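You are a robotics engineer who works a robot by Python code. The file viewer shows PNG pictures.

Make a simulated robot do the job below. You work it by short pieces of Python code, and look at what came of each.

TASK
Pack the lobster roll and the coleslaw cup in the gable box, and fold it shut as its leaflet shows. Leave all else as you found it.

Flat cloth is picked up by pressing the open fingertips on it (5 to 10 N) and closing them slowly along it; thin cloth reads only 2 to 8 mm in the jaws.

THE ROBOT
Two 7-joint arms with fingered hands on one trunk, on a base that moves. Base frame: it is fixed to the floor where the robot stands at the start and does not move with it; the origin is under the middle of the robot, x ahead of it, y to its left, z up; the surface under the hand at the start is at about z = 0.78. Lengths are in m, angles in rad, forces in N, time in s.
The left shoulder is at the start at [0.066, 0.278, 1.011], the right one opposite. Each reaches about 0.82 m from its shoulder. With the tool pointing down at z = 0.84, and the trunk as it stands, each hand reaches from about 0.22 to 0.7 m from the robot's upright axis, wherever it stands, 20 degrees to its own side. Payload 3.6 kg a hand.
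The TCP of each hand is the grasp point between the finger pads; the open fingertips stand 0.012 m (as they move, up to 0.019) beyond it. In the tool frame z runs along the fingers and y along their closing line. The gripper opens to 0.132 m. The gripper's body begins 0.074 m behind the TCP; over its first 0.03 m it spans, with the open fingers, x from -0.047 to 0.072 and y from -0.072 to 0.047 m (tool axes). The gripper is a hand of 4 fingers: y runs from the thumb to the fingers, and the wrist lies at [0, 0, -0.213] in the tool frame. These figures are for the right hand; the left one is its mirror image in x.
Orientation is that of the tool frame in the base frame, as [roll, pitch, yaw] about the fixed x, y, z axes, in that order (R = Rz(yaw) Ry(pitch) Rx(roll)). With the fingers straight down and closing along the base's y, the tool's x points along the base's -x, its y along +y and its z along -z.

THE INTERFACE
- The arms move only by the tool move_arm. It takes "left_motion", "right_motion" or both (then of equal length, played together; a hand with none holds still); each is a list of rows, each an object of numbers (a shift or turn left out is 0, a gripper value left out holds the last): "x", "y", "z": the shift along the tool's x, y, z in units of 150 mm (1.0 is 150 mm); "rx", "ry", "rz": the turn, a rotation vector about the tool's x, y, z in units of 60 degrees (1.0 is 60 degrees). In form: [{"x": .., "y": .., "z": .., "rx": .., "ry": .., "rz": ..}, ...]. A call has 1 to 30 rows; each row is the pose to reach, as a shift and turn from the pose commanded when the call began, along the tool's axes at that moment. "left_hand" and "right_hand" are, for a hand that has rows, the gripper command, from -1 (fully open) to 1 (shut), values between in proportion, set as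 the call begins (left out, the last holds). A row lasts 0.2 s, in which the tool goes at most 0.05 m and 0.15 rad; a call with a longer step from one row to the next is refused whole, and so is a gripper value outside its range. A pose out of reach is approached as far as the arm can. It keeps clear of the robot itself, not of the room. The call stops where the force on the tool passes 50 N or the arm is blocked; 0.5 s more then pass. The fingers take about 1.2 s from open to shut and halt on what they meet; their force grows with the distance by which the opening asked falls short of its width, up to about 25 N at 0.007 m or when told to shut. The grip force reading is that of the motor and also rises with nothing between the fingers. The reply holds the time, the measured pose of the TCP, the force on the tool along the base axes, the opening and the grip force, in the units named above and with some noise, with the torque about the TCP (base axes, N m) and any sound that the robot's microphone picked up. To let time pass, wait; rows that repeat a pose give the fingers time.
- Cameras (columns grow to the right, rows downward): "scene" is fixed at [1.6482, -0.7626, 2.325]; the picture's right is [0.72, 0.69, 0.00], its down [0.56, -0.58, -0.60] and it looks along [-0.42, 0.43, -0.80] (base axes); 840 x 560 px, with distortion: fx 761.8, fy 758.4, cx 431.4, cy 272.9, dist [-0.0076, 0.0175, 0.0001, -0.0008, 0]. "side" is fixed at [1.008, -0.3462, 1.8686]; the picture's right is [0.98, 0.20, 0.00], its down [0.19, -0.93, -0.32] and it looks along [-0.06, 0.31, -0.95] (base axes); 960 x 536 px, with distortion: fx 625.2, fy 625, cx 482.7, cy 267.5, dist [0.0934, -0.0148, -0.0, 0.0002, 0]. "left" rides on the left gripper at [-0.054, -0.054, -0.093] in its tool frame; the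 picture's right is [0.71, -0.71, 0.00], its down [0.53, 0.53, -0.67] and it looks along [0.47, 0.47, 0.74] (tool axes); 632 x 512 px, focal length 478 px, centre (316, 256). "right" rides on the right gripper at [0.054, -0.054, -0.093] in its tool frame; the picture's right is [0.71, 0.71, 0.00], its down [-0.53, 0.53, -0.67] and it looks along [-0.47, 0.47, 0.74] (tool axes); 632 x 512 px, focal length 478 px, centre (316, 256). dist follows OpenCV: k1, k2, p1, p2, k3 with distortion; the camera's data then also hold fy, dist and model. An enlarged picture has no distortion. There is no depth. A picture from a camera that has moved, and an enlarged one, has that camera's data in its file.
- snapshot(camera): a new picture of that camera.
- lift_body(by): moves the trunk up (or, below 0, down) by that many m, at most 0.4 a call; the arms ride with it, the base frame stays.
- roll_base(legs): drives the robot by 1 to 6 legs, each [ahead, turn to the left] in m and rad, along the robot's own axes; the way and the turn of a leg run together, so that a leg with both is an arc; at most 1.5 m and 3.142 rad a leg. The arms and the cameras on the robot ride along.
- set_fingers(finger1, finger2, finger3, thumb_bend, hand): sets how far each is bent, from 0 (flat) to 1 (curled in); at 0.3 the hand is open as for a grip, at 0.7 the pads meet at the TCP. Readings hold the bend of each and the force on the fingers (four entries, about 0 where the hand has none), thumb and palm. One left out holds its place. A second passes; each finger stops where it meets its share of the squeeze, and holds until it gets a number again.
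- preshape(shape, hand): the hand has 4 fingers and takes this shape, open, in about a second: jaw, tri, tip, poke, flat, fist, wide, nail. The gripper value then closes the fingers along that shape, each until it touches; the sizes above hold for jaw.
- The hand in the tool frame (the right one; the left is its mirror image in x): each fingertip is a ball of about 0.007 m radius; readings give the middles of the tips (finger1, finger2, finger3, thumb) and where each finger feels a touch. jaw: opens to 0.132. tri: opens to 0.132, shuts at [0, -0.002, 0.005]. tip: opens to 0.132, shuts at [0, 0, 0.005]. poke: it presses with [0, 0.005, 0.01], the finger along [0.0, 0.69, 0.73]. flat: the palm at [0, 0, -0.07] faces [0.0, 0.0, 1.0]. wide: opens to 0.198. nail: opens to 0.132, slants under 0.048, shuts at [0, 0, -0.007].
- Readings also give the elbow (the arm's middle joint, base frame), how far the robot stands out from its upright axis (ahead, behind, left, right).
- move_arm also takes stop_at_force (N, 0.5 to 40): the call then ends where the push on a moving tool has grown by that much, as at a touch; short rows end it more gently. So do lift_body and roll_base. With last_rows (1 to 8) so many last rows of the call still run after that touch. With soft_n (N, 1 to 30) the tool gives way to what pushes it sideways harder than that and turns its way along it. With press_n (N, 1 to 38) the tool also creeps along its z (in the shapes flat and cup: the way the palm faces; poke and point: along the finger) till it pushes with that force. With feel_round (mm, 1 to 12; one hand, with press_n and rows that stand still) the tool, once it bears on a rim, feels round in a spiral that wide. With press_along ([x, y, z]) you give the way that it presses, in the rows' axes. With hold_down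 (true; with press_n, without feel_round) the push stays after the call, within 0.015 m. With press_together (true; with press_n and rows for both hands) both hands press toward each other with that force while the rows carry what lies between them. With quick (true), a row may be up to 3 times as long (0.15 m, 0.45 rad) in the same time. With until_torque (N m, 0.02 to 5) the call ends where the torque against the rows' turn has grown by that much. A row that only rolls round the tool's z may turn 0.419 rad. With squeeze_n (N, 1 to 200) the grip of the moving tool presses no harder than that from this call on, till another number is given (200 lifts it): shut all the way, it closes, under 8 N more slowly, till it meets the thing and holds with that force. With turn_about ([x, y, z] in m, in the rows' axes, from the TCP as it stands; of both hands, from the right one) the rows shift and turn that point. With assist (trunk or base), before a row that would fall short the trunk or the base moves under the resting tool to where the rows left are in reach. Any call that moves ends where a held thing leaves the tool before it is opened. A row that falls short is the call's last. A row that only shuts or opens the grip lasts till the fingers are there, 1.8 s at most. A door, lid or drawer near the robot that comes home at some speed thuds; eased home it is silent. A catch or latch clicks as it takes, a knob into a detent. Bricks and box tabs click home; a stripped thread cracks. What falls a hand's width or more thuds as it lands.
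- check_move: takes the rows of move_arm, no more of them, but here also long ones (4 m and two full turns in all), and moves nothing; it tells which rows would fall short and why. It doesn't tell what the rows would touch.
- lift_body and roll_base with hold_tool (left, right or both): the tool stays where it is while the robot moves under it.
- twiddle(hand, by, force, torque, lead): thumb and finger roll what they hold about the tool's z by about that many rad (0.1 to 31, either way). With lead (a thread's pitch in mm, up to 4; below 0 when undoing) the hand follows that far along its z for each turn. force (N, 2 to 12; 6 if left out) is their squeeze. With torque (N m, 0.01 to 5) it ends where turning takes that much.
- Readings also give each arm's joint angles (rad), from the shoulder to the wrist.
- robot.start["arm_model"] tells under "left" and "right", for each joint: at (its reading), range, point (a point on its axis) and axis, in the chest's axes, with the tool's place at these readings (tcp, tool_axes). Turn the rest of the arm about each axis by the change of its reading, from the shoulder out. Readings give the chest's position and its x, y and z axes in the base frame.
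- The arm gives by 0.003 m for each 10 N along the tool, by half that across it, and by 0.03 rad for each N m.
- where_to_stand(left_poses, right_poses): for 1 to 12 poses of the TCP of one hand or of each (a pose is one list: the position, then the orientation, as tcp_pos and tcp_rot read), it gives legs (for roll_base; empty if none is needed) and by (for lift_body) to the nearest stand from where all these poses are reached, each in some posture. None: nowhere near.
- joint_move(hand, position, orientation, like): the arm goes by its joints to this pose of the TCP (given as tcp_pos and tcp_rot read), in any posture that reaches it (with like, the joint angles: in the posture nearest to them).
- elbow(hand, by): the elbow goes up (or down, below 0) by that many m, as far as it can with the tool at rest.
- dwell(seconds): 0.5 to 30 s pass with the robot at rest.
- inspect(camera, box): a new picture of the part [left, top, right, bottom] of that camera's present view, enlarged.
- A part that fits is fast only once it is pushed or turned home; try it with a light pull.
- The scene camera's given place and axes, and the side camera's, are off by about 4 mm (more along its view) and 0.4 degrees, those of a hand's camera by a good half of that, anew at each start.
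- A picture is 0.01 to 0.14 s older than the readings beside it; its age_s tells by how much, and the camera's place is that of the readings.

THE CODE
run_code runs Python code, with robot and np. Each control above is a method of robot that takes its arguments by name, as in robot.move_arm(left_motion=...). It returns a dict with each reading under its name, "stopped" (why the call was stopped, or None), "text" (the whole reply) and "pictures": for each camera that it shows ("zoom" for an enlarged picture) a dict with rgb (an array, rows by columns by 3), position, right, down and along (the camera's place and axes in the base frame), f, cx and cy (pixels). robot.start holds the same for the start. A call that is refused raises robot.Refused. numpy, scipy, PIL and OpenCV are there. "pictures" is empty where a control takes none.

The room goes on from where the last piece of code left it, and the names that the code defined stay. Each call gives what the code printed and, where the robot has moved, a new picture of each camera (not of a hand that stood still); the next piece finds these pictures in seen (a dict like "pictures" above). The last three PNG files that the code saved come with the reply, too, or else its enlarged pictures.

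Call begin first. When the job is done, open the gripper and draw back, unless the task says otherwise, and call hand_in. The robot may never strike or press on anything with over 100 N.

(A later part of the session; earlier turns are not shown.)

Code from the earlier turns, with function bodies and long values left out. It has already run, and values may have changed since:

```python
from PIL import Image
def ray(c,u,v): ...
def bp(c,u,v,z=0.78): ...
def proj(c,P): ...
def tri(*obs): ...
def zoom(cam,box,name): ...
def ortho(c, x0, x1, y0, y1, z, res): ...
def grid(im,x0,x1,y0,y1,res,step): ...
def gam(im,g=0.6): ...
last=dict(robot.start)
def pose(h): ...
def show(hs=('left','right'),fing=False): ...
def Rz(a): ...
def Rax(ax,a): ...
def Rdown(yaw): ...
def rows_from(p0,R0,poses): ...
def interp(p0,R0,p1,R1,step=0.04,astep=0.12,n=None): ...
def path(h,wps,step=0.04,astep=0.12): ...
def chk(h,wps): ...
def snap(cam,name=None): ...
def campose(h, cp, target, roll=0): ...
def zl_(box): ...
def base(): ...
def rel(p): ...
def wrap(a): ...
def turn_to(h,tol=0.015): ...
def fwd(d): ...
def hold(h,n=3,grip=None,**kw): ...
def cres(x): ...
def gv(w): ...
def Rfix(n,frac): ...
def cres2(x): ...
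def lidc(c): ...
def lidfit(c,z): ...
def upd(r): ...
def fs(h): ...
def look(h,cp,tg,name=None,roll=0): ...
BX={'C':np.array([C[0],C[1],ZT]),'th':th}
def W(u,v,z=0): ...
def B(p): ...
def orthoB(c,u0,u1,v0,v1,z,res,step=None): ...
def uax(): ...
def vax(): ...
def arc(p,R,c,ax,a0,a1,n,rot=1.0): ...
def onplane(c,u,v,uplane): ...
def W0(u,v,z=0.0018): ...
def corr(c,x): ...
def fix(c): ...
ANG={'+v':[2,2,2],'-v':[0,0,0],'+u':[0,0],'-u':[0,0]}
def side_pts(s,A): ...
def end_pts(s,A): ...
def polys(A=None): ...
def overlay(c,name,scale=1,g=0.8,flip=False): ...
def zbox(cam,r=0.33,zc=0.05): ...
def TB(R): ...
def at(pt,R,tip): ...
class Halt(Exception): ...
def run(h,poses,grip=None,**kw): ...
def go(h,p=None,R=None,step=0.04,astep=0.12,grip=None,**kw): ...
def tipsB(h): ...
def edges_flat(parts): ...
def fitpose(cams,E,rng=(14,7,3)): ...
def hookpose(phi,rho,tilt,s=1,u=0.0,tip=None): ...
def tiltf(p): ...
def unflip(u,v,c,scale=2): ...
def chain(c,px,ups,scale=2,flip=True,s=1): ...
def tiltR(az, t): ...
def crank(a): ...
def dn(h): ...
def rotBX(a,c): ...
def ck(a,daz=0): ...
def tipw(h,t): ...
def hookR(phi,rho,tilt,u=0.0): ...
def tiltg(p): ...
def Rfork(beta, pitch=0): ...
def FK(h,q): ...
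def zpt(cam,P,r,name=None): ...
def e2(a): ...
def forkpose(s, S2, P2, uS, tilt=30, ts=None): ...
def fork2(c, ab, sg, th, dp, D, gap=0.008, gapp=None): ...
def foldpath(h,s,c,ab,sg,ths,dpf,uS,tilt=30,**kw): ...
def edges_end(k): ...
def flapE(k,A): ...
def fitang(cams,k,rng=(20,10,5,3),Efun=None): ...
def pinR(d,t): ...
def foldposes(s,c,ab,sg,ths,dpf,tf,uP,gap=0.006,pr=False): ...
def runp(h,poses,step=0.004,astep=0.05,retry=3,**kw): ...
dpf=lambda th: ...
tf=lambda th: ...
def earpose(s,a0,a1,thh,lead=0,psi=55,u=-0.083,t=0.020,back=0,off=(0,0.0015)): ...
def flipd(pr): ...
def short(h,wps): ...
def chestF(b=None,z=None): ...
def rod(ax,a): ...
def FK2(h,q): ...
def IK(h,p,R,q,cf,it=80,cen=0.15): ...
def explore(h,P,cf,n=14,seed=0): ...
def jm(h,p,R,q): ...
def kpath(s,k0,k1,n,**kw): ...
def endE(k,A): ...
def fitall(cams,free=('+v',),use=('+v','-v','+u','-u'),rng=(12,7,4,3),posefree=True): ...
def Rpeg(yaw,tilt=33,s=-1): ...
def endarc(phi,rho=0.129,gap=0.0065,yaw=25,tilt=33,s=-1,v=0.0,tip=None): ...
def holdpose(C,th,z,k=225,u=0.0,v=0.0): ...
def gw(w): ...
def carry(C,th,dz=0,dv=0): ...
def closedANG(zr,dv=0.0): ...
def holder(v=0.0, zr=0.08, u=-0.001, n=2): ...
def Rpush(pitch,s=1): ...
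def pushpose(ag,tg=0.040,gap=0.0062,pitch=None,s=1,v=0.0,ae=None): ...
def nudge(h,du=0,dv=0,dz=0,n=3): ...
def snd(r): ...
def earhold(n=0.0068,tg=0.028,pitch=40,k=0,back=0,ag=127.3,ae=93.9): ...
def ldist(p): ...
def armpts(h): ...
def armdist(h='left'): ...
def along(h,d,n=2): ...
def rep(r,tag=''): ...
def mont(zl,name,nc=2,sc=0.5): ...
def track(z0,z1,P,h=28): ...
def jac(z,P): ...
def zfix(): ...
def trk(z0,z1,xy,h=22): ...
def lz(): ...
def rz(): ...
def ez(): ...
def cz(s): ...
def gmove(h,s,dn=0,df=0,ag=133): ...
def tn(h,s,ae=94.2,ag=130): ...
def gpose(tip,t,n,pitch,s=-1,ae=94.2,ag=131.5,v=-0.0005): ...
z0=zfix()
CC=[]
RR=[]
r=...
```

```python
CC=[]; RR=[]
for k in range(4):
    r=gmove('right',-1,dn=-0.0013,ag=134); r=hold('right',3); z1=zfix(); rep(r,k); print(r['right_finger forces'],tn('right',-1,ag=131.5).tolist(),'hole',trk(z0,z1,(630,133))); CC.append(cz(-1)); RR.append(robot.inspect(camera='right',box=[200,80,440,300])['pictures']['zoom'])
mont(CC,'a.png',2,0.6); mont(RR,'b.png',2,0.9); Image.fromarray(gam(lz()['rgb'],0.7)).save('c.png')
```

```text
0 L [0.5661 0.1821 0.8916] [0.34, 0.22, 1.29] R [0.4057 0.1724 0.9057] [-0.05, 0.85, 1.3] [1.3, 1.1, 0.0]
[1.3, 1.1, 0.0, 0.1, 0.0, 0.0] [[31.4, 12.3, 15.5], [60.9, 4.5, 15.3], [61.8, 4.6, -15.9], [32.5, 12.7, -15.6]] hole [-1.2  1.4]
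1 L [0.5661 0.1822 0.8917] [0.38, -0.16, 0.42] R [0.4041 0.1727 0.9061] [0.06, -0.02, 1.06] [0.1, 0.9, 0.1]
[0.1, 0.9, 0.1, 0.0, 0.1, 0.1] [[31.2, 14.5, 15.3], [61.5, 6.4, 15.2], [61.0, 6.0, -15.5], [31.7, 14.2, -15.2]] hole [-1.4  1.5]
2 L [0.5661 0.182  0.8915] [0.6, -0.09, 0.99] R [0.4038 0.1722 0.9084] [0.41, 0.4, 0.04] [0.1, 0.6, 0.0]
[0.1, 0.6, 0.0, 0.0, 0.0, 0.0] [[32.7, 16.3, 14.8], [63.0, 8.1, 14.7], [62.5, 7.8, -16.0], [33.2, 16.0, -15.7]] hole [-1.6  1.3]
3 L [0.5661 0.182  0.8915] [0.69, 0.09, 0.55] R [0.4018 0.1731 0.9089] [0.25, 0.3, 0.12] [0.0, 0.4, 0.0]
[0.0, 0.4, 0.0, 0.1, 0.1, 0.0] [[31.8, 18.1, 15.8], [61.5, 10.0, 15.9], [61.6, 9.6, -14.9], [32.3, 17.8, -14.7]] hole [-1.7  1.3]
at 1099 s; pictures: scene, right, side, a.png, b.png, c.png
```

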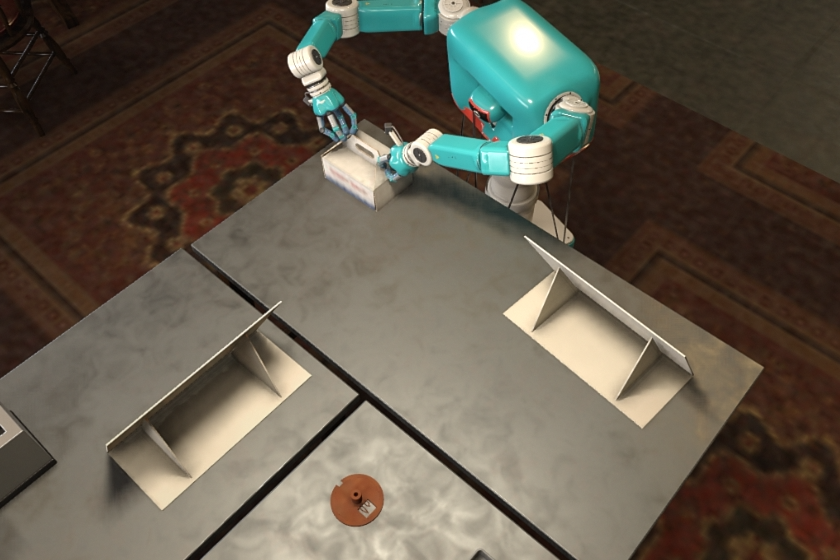

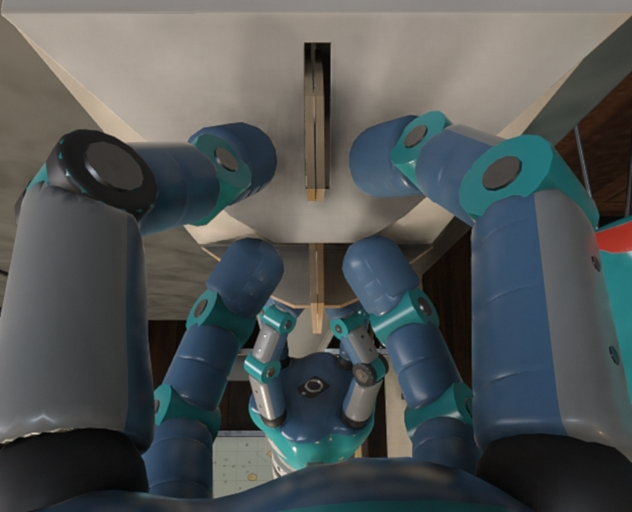

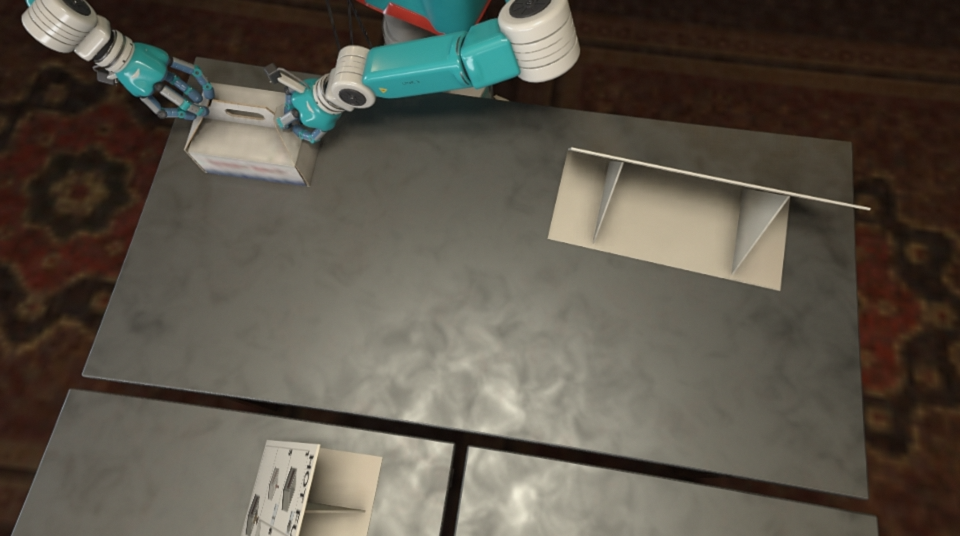

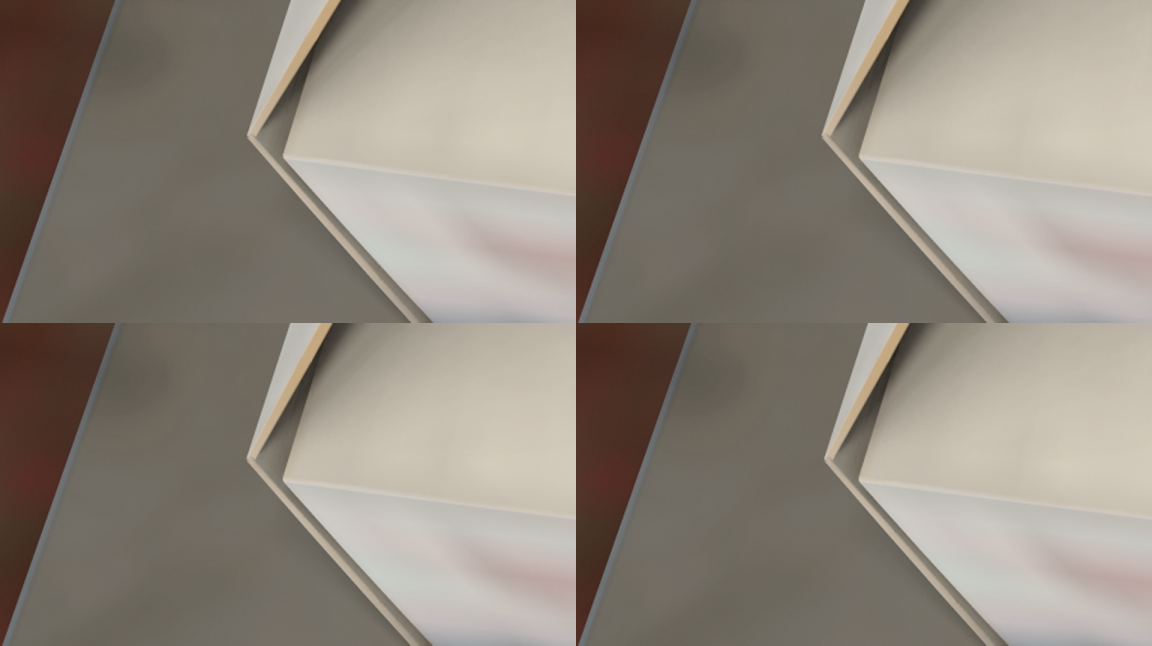

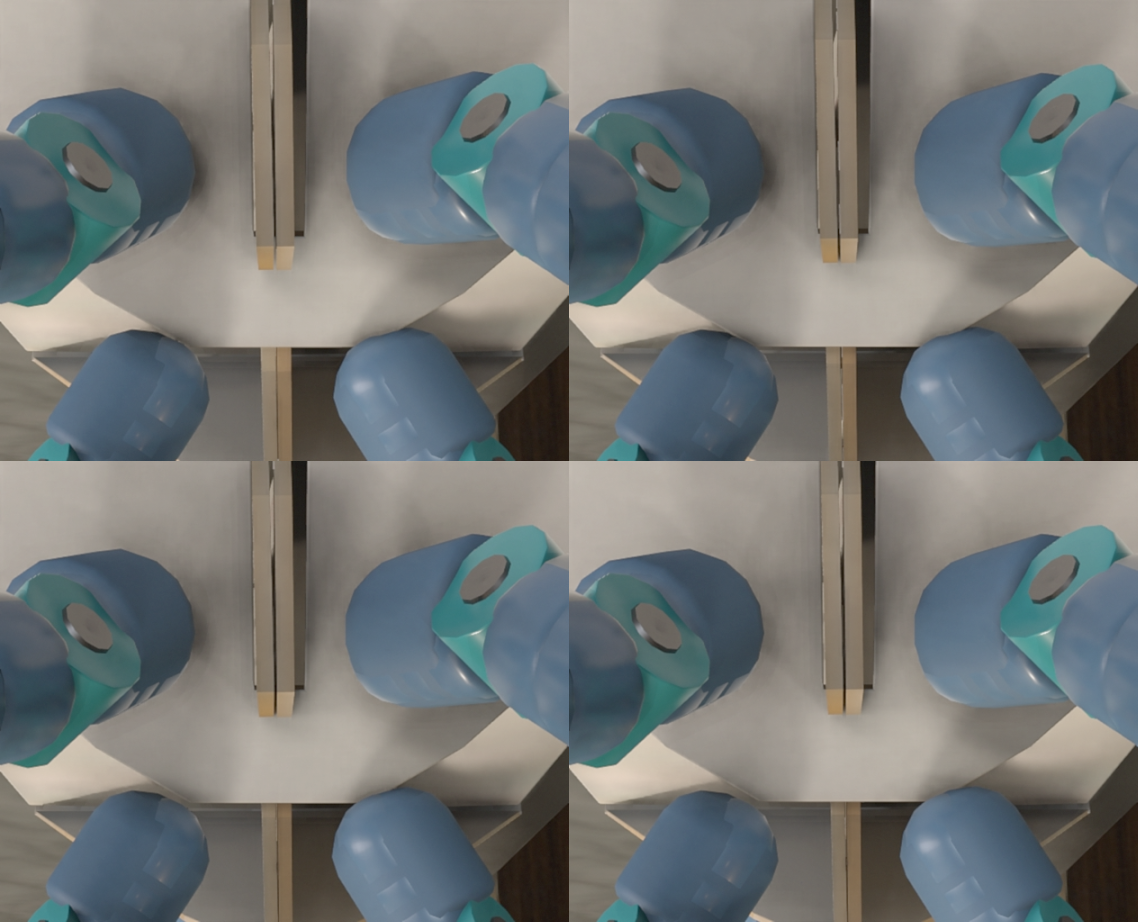

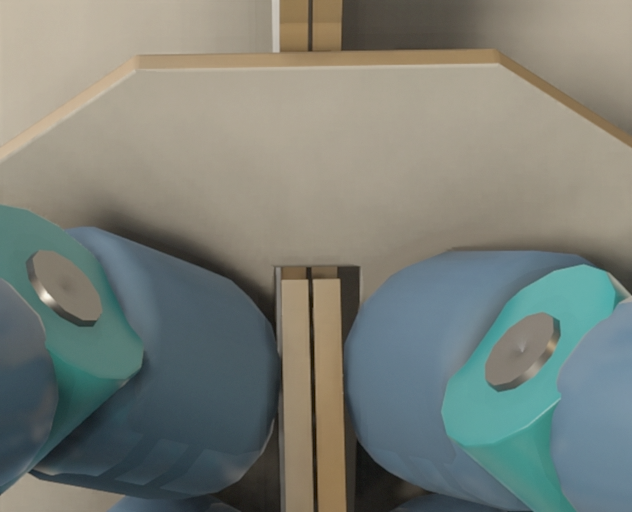

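```python
CC=[]; RR=[]; EE_=[]
for k in range(4):
    r=gmove('right',-1,dn=-0.0015,ag=134); r=hold('right',3); z1=zfix(); rep(r,k); print(r['right_finger forces'],r['right_touch'],tn('right',-1,ag=131.5).tolist(),'hole',trk(z0,z1,(630,133))); CC.append(cz(-1)); RR.append(robot.inspect(camera='right',box=[200,80,440,300])['pictures']['zoom']); EE_.append(ez())
mont(CC,'a.png',2,0.6); mont(RR,'b.png',2,0.9); mont(EE_,'c.png',2,0.7)
```

```text
0 L [0.5661 0.182  0.8915] [0.71, 0.07, 1.26] R [0.402  0.1722 0.9087] [0.27, 0.11, 0.42] [0.1, 0.1, 0.1]
Traceback (most recent call last):
  File "code192", line 3, in <module>
    r=gmove('right',-1,dn=-0.0015,ag=134); r=hold('right',3); z1=zfix(); rep(r,k); print(r['right_finger forces'],r['right_touch'],tn('right',-1,ag=131.5).tolist(),'hole',trk(z0,z1,(630,133))); CC.append(cz(-1)); RR.append(robot.inspect(camera='right',box=[200,80,440,300])['pictures']['zoom']); EE_.append(ez())
                                                                                                                  ~^^^^^^^^^^^^^^^
KeyError: 'right_touch'
at 1101 s; pictures: scene, side, 1285_zoom.png
```

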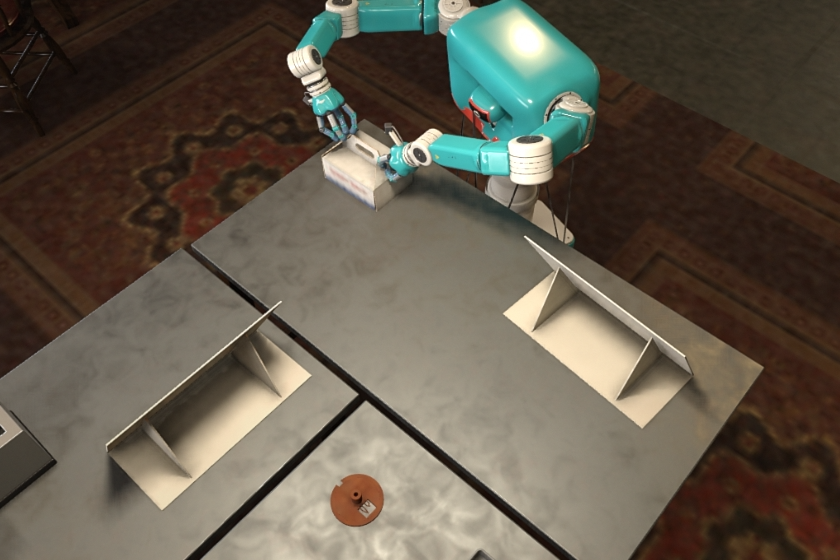

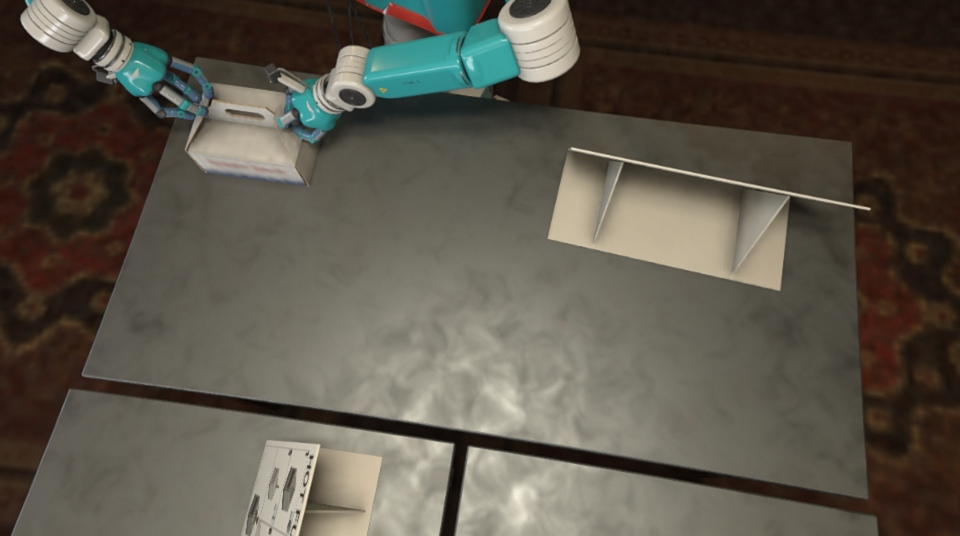

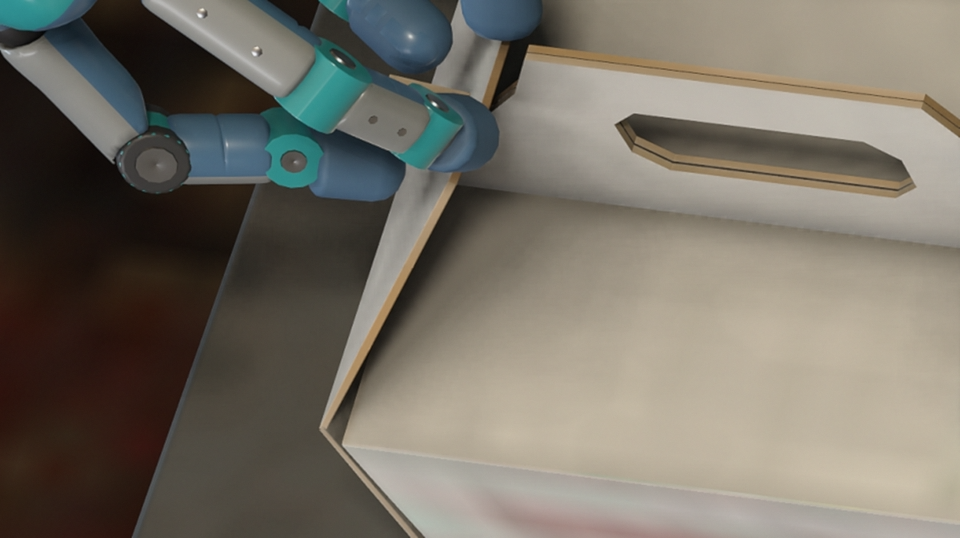

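```python
r=gmove('right',-1,dn=-0.003,ag=134); r=hold('right',3); rep(r,'a'); print(r['right_finger forces']); c1=cz(-1)
r=along('right',-0.025,6); r=hold('right',5); rep(r,'b'); c2=cz(-1)
mont([c1,c2],'a.png',2,0.6); Image.fromarray(gam(ez()['rgb'],0.7)).save('b.png'); zpt('scene',W(-0.07,0,0.11),0.04,'c.png')
```

```text
a L [0.5662 0.1819 0.8913] [0.8, 0.25, 0.47] R [0.3985 0.1721 0.9113] [0.44, -0.2, 0.15] [0.0, 0.1, 0.0]
[0.0, 0.1, 0.0, 0.0, 0.0, 0.0]
b L [0.566  0.1821 0.8917] [0.49, -0.22, 0.87] R [0.3869 0.1706 0.9339] [0.17, -0.03, -0.11] [0.0, 0.1, 0.1]
at 1105 s; pictures: scene, right, side, a.png, b.png, c.png
```

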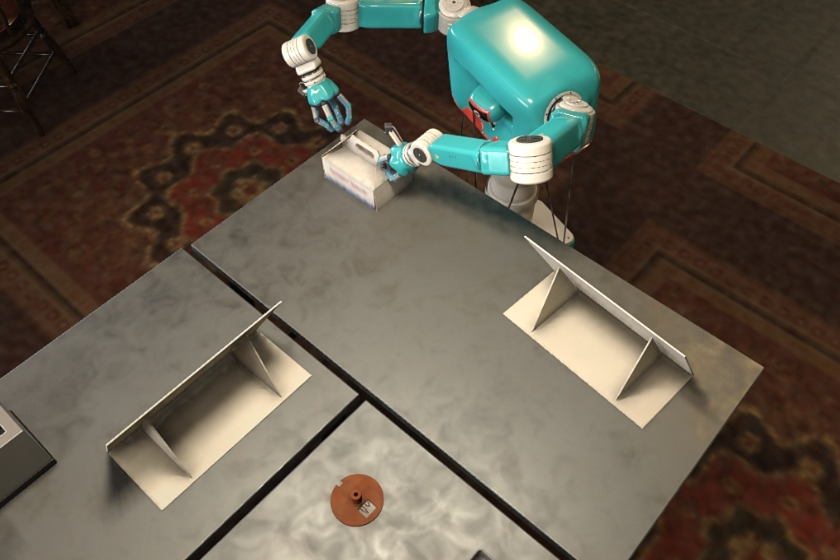

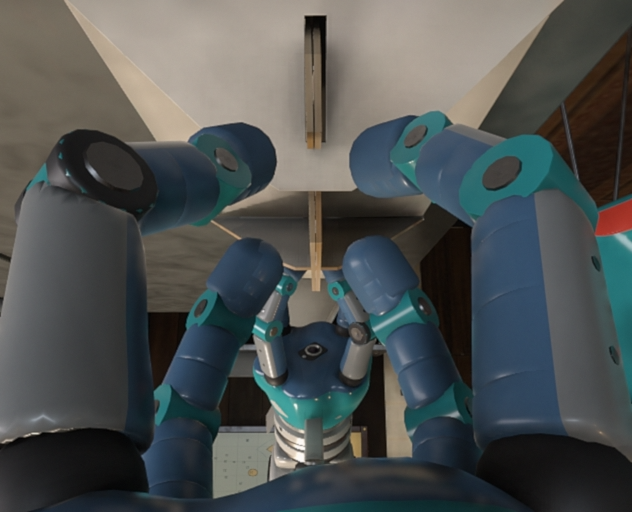

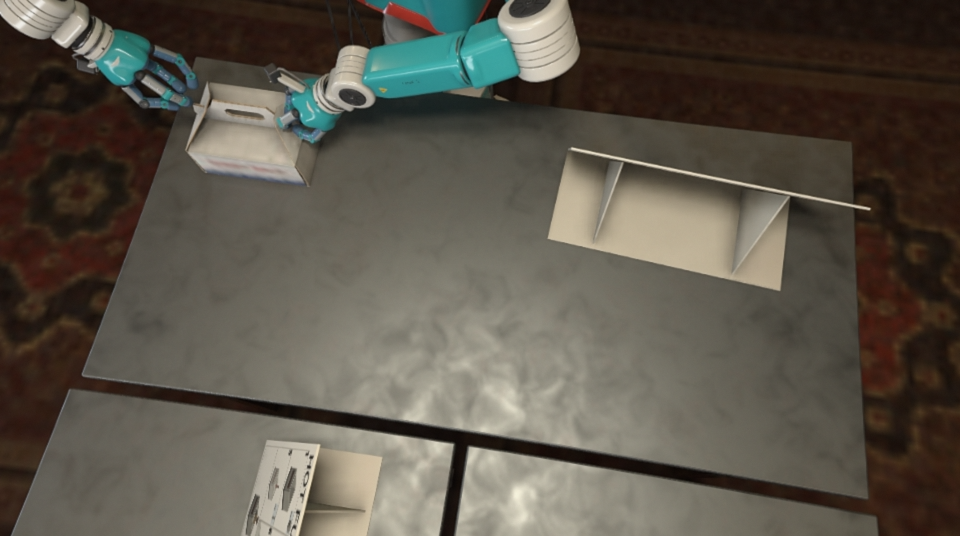

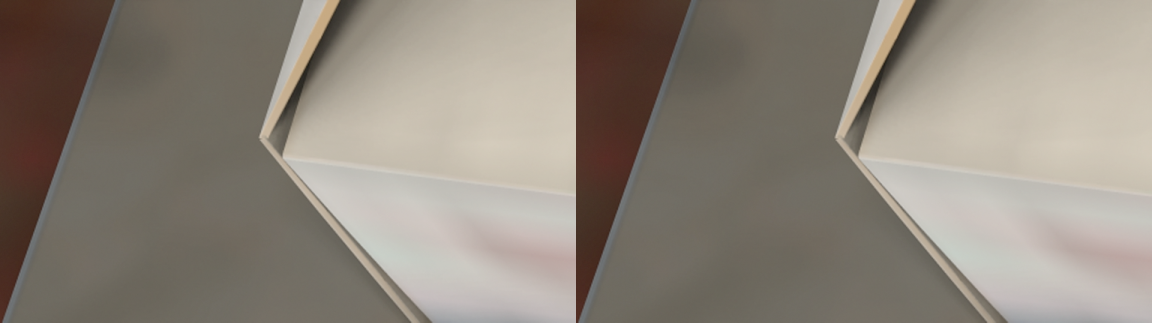

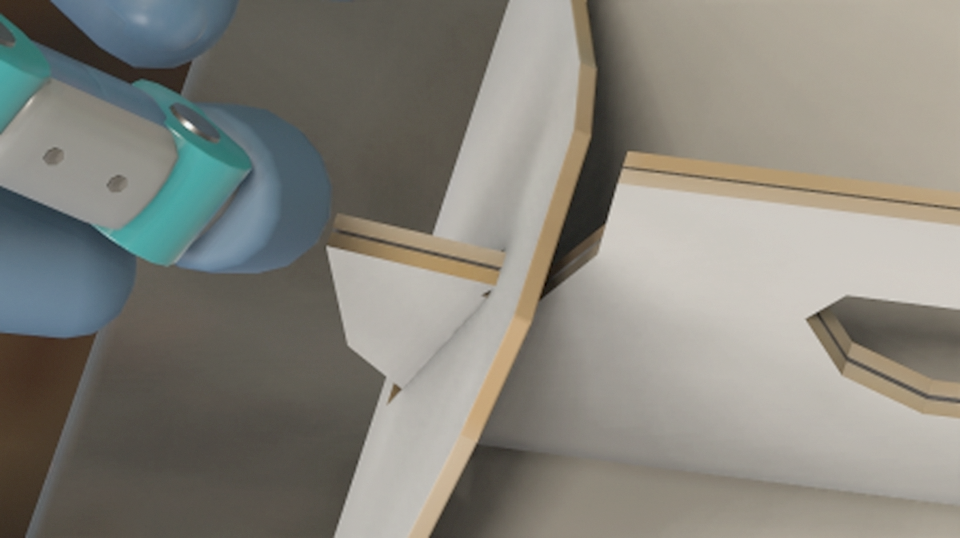

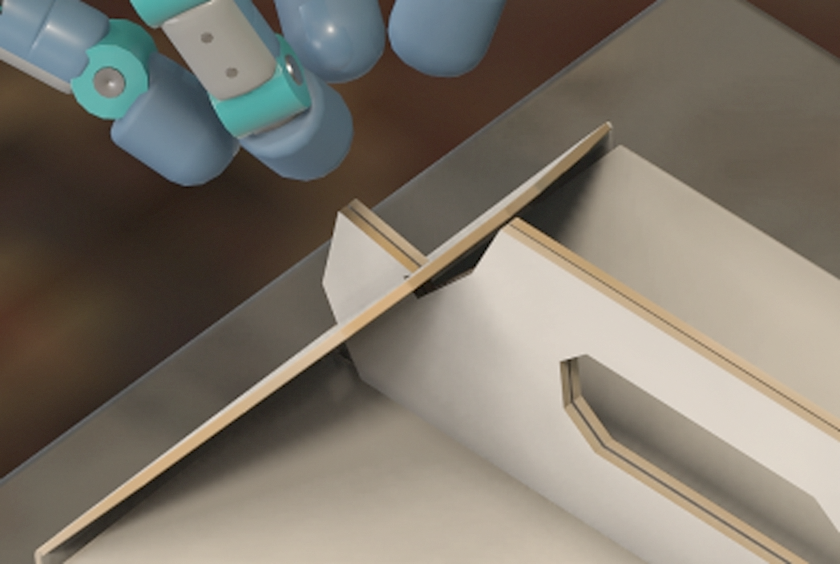

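```python
r=hold('left',5,gw(0.040)); rep(r,'open'); print(r['left_finger forces'],r['left_fingertips'],tn('left',1,ag=129).tolist())
def gposeL(which,t,n,pitch,ae=94.2,ag=131.5,v=-0.0003):
    T=np.array(last['left_fingertips']); tip=T[[0,3]].mean(0) if which=='U' else T[[1,2]].mean(0)
    q=np.array([0.101,0.001])+0.081*e2(ae)+t*e2(ag)+n*e2(ag-90); R=Rpush(pitch,1)@Rax([0,0,1],3*np.pi/2)
    return at(W(q[0],v,q[1]),R,tip),R
print(short('left',[gposeL('U',0.05,0.010,45),gposeL('L',0.03,0.010,42),gposeL('L',0.041,0.010,45),gposeL('L',0.041,0.010,58)]),armdist())
Image.fromarray(gam(lz()['rgb'],0.7)).save('a.png')
```

```text
open L [0.5661 0.1819 0.8913] [0.99, -0.02, 0.64] R [0.3862 0.1714 0.9331] [-0.08, 0.02, -0.14] [0.0, 0.1, 0.1]
   >> heard: click, click
[0.3, 0.0, 0.0, 0.1, 0.4, 0.0] [[-0.0253, 0.0, 0.0059], [0.0003, 0.0257, 0.0051], [0.0263, -0.0003, 0.0066], [-0.0005, -0.027, 0.0048]] [[45.5, 4.4, -17.8], [9.7, 10.8, -18.1], [9.3, 9.7, 18.7], [47.0, 5.6, 18.8]]
every row is in reach 0.17123951370453475
at 1107 s; pictures: scene, left, side, a.png
```

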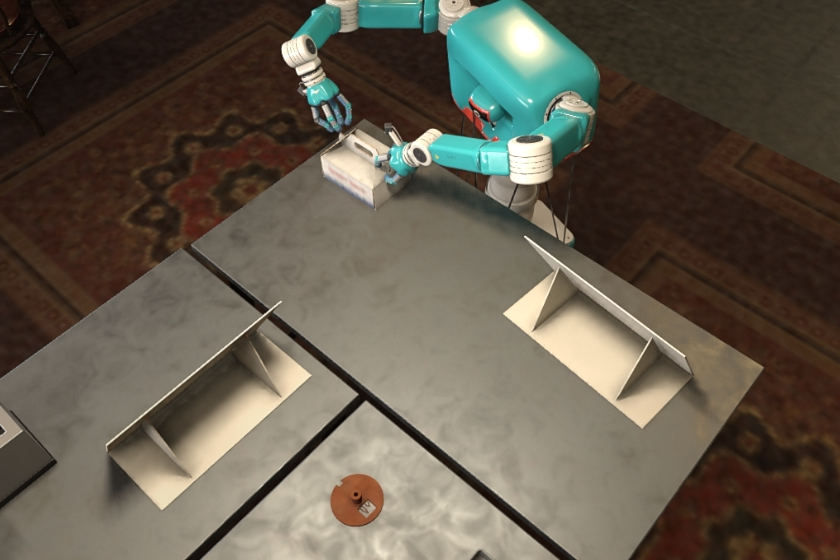

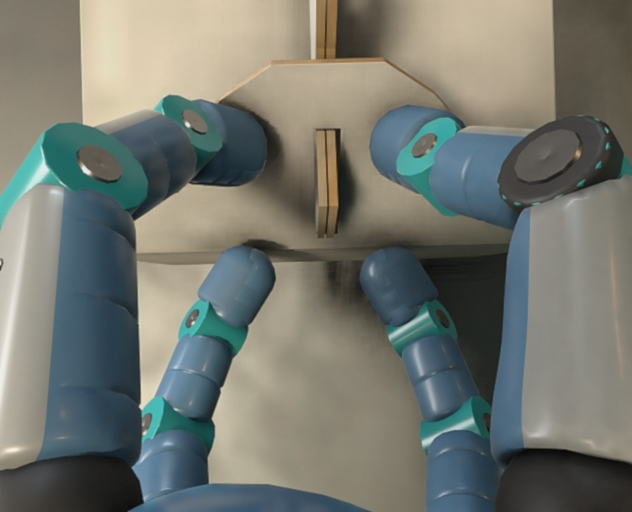

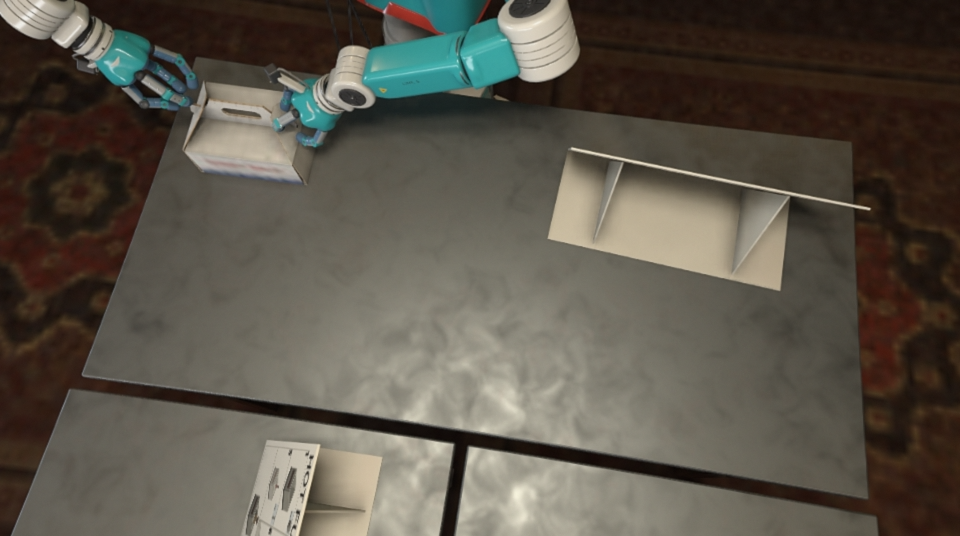

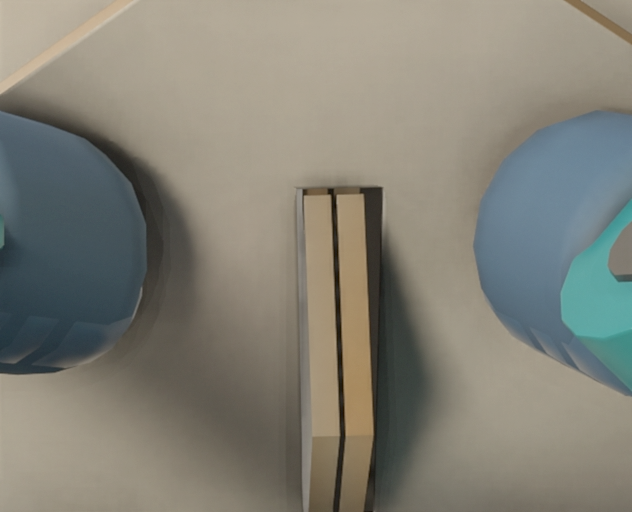

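```python
r=hold('left',5,gw(0.033)); rep(r,'narrow'); print(r['left_finger forces'],r['left_fingertips'])
BX['C']=BX['C']-uax()*0.004
za=zpt('side',W(0,0,0.08),0.15); zb=zpt('scene',W(0,0,0.08),0.15)
ANG['-u']=[93.2,128]; ANG['+u']=[94.2,128]
fitall([za,zb],free=('-u','+u'),rng=(9,5,3,2))
print(tn('left',1,ag=129).tolist())
overlay(za,'b.png',1.3); Image.fromarray(gam(lz()['rgb'],0.7)).save('a.png')
```

```text
narrow L [0.566  0.1817 0.8912] [0.38, -0.11, 0.02] R [0.3861 0.1713 0.933 ] [-0.18, -0.17, 0.21] [0.0, 0.0, 0.0]
   >> heard: click, click
[0.9, 0.0, 0.1, 0.0, 1.5, 0.0] [[-0.0247, 0.0003, 0.0061], [0.0002, 0.0216, 0.0042], [0.0248, 0.0007, 0.0056], [0.0004, -0.0252, 0.0059]]
pose [0.4718 0.1769] 0.0711 d [-3.2  0.3  0.7] {'-u': [93.3, 130.4], '+u': [94.6, 128.5]} inl 272 of 302
[[40.4, 9.5, -19.2], [8.4, 16.6, -17.2], [5.2, 16.2, 14.9], [40.3, 10.3, 16.5]]
at 1108 s; pictures: scene, left, side, b.png, a.png
```

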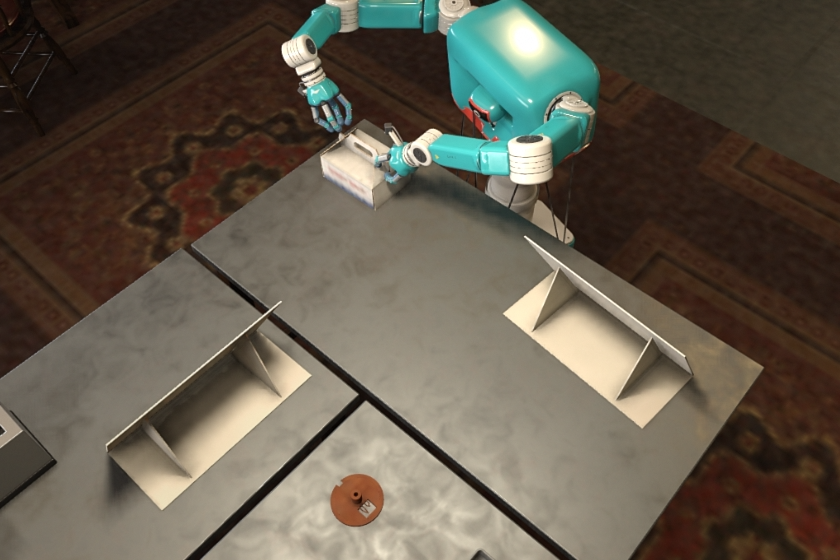

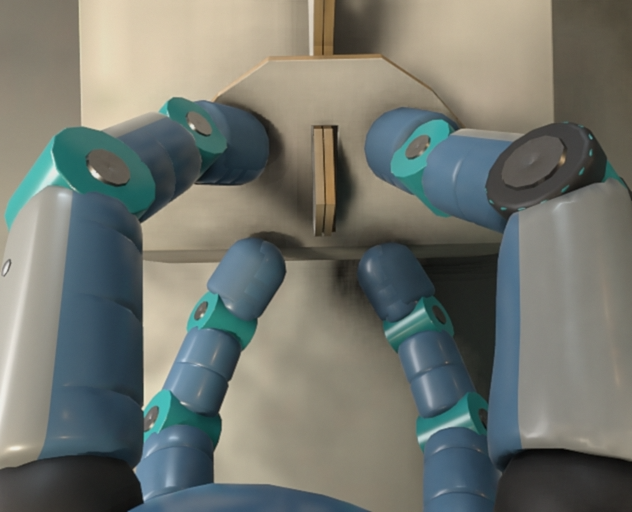

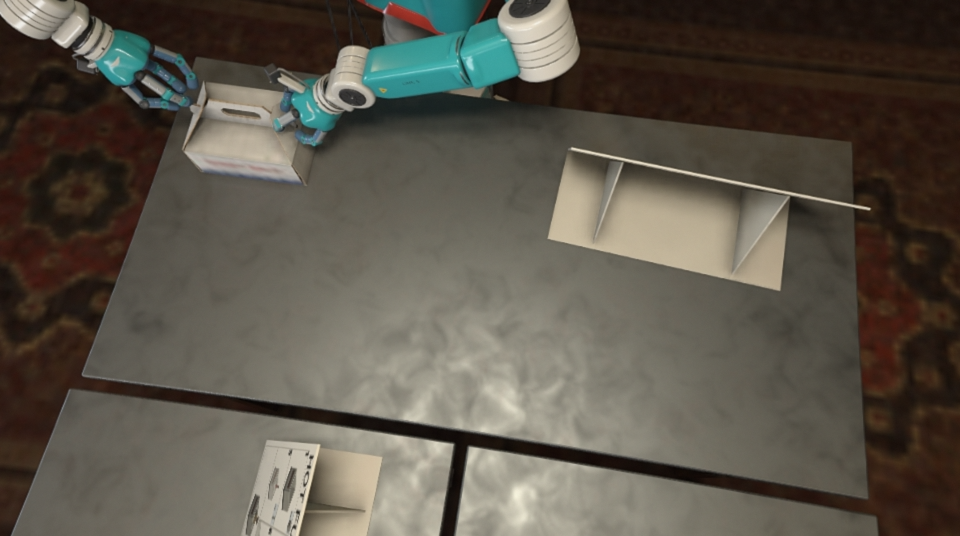

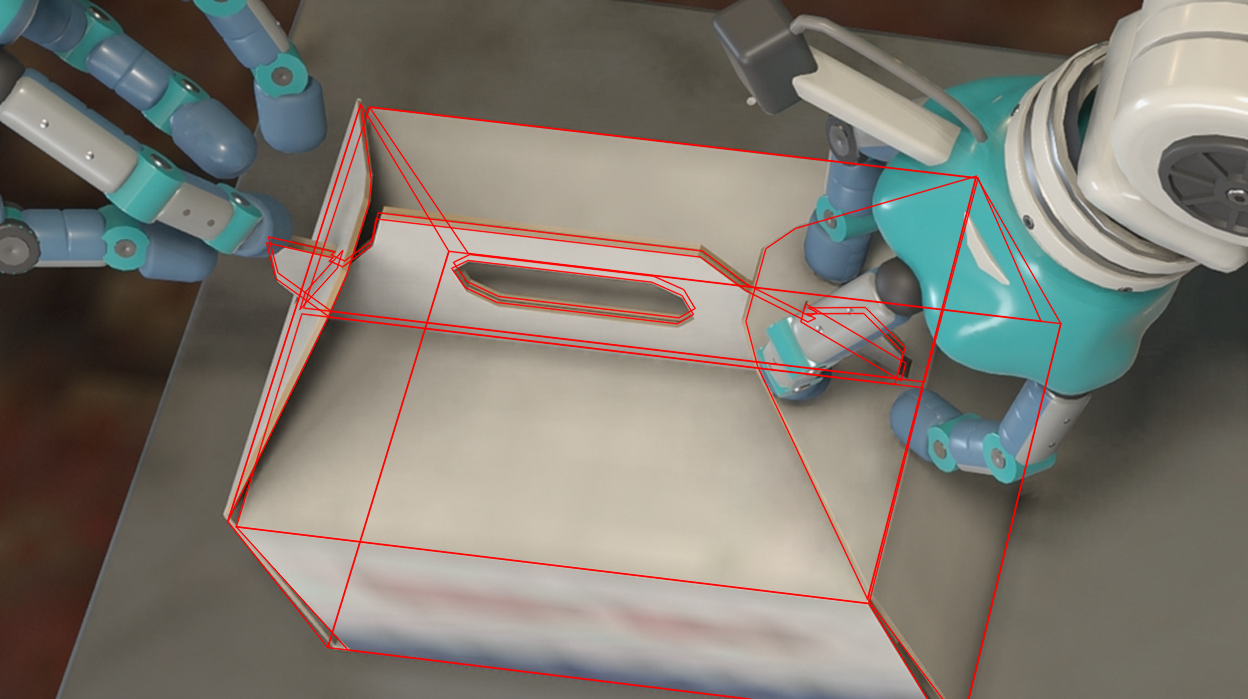

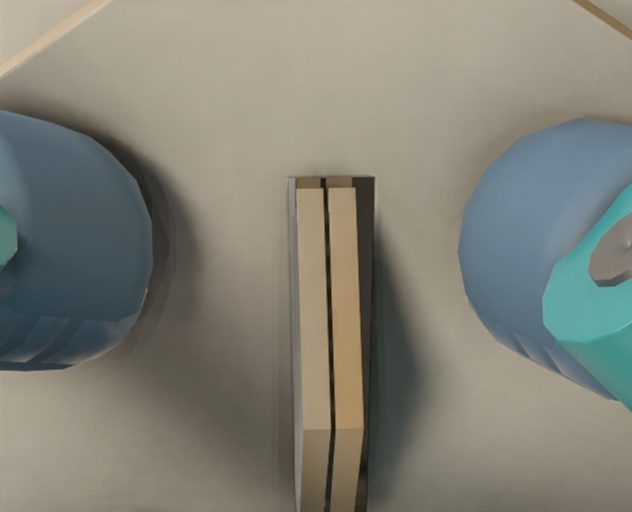

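```python
LL=[]
def lz2(): return robot.inspect(camera='left',box=[190,40,450,300])['pictures']['zoom']
for wh,t,n,pt in (('U',0.047,0.0100,44),('L',0.024,0.0098,39),('L',0.038,0.0098,42),('L',0.038,0.0103,55)):
    r=runp('left',[gposeL(wh,t,n,pt,ag=129.3)],step=0.002,astep=0.03); snd(r); r=hold('left',3); rep(r,t); print(r['left_finger forces'],tn('left',1,ag=129.3).tolist(),round(armdist(),3)); LL.append(lz2())
    if np.linalg.norm(r['left_mean force'])>5 or armdist()<0.14: break
mont(LL,'a.png',2,0.9); Image.fromarray(gam(ez()['rgb'],0.7)).save('b.png')
```

```text
>> heard: click, click
0.047 L [0.5593 0.1831 0.8957] [0.63, 0.08, 0.3] R [0.3861 0.1714 0.9331] [-0.06, -0.24, 0.02] [0.1, 0.1, 0.0]
[0.2, 0.0, 0.1, 0.1, 0.3, 0.0] [[48.0, 10.8, -16.4], [15.3, 13.2, -17.4], [14.4, 12.1, 16.8], [47.3, 10.5, 16.1]] 0.174
   >> heard: click, click, click, click, click
0.024 L [0.5541 0.1841 0.9027] [0.85, -0.1, 0.28] R [0.3862 0.1715 0.9332] [0.06, -0.12, 0.17] [0.0, 0.0, 0.0]
[0.0, 0.0, 1.1, 0.1, 0.0, 0.0] [[57.1, 12.9, -15.1], [24.3, 12.4, -16.1], [24.1, 12.1, 16.7], [57.3, 11.2, 18.4]] 0.177
0.038 L [0.5426 0.1822 0.9099] [0.69, 0.03, 0.79] R [0.3862 0.1714 0.9331] [0.06, 0.18, 0.2] [0.0, 0.0, 0.0]
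[0.0, 0.5, 0.3, 0.0, 0.0, 0.1] [[70.3, 7.0, -16.9], [37.0, 8.4, -17.1], [36.4, 7.4, 15.9], [69.9, 6.3, 17.4]] 0.174
   >> heard: click, click
0.038 L [0.5406 0.1825 0.9113] [0.17, 0.33, 0.62] R [0.3861 0.1715 0.9331] [0.16, -0.03, 0.34] [0.0, 0.0, 0.1]
[0.1, 0.5, 0.1, 0.0, 0.0, 0.1] [[70.7, 2.7, -16.6], [38.7, 11.8, -16.5], [38.2, 10.7, 16.5], [70.5, 1.8, 17.7]] 0.203
at 1118 s; pictures: scene, left, side, a.png, b.png
```

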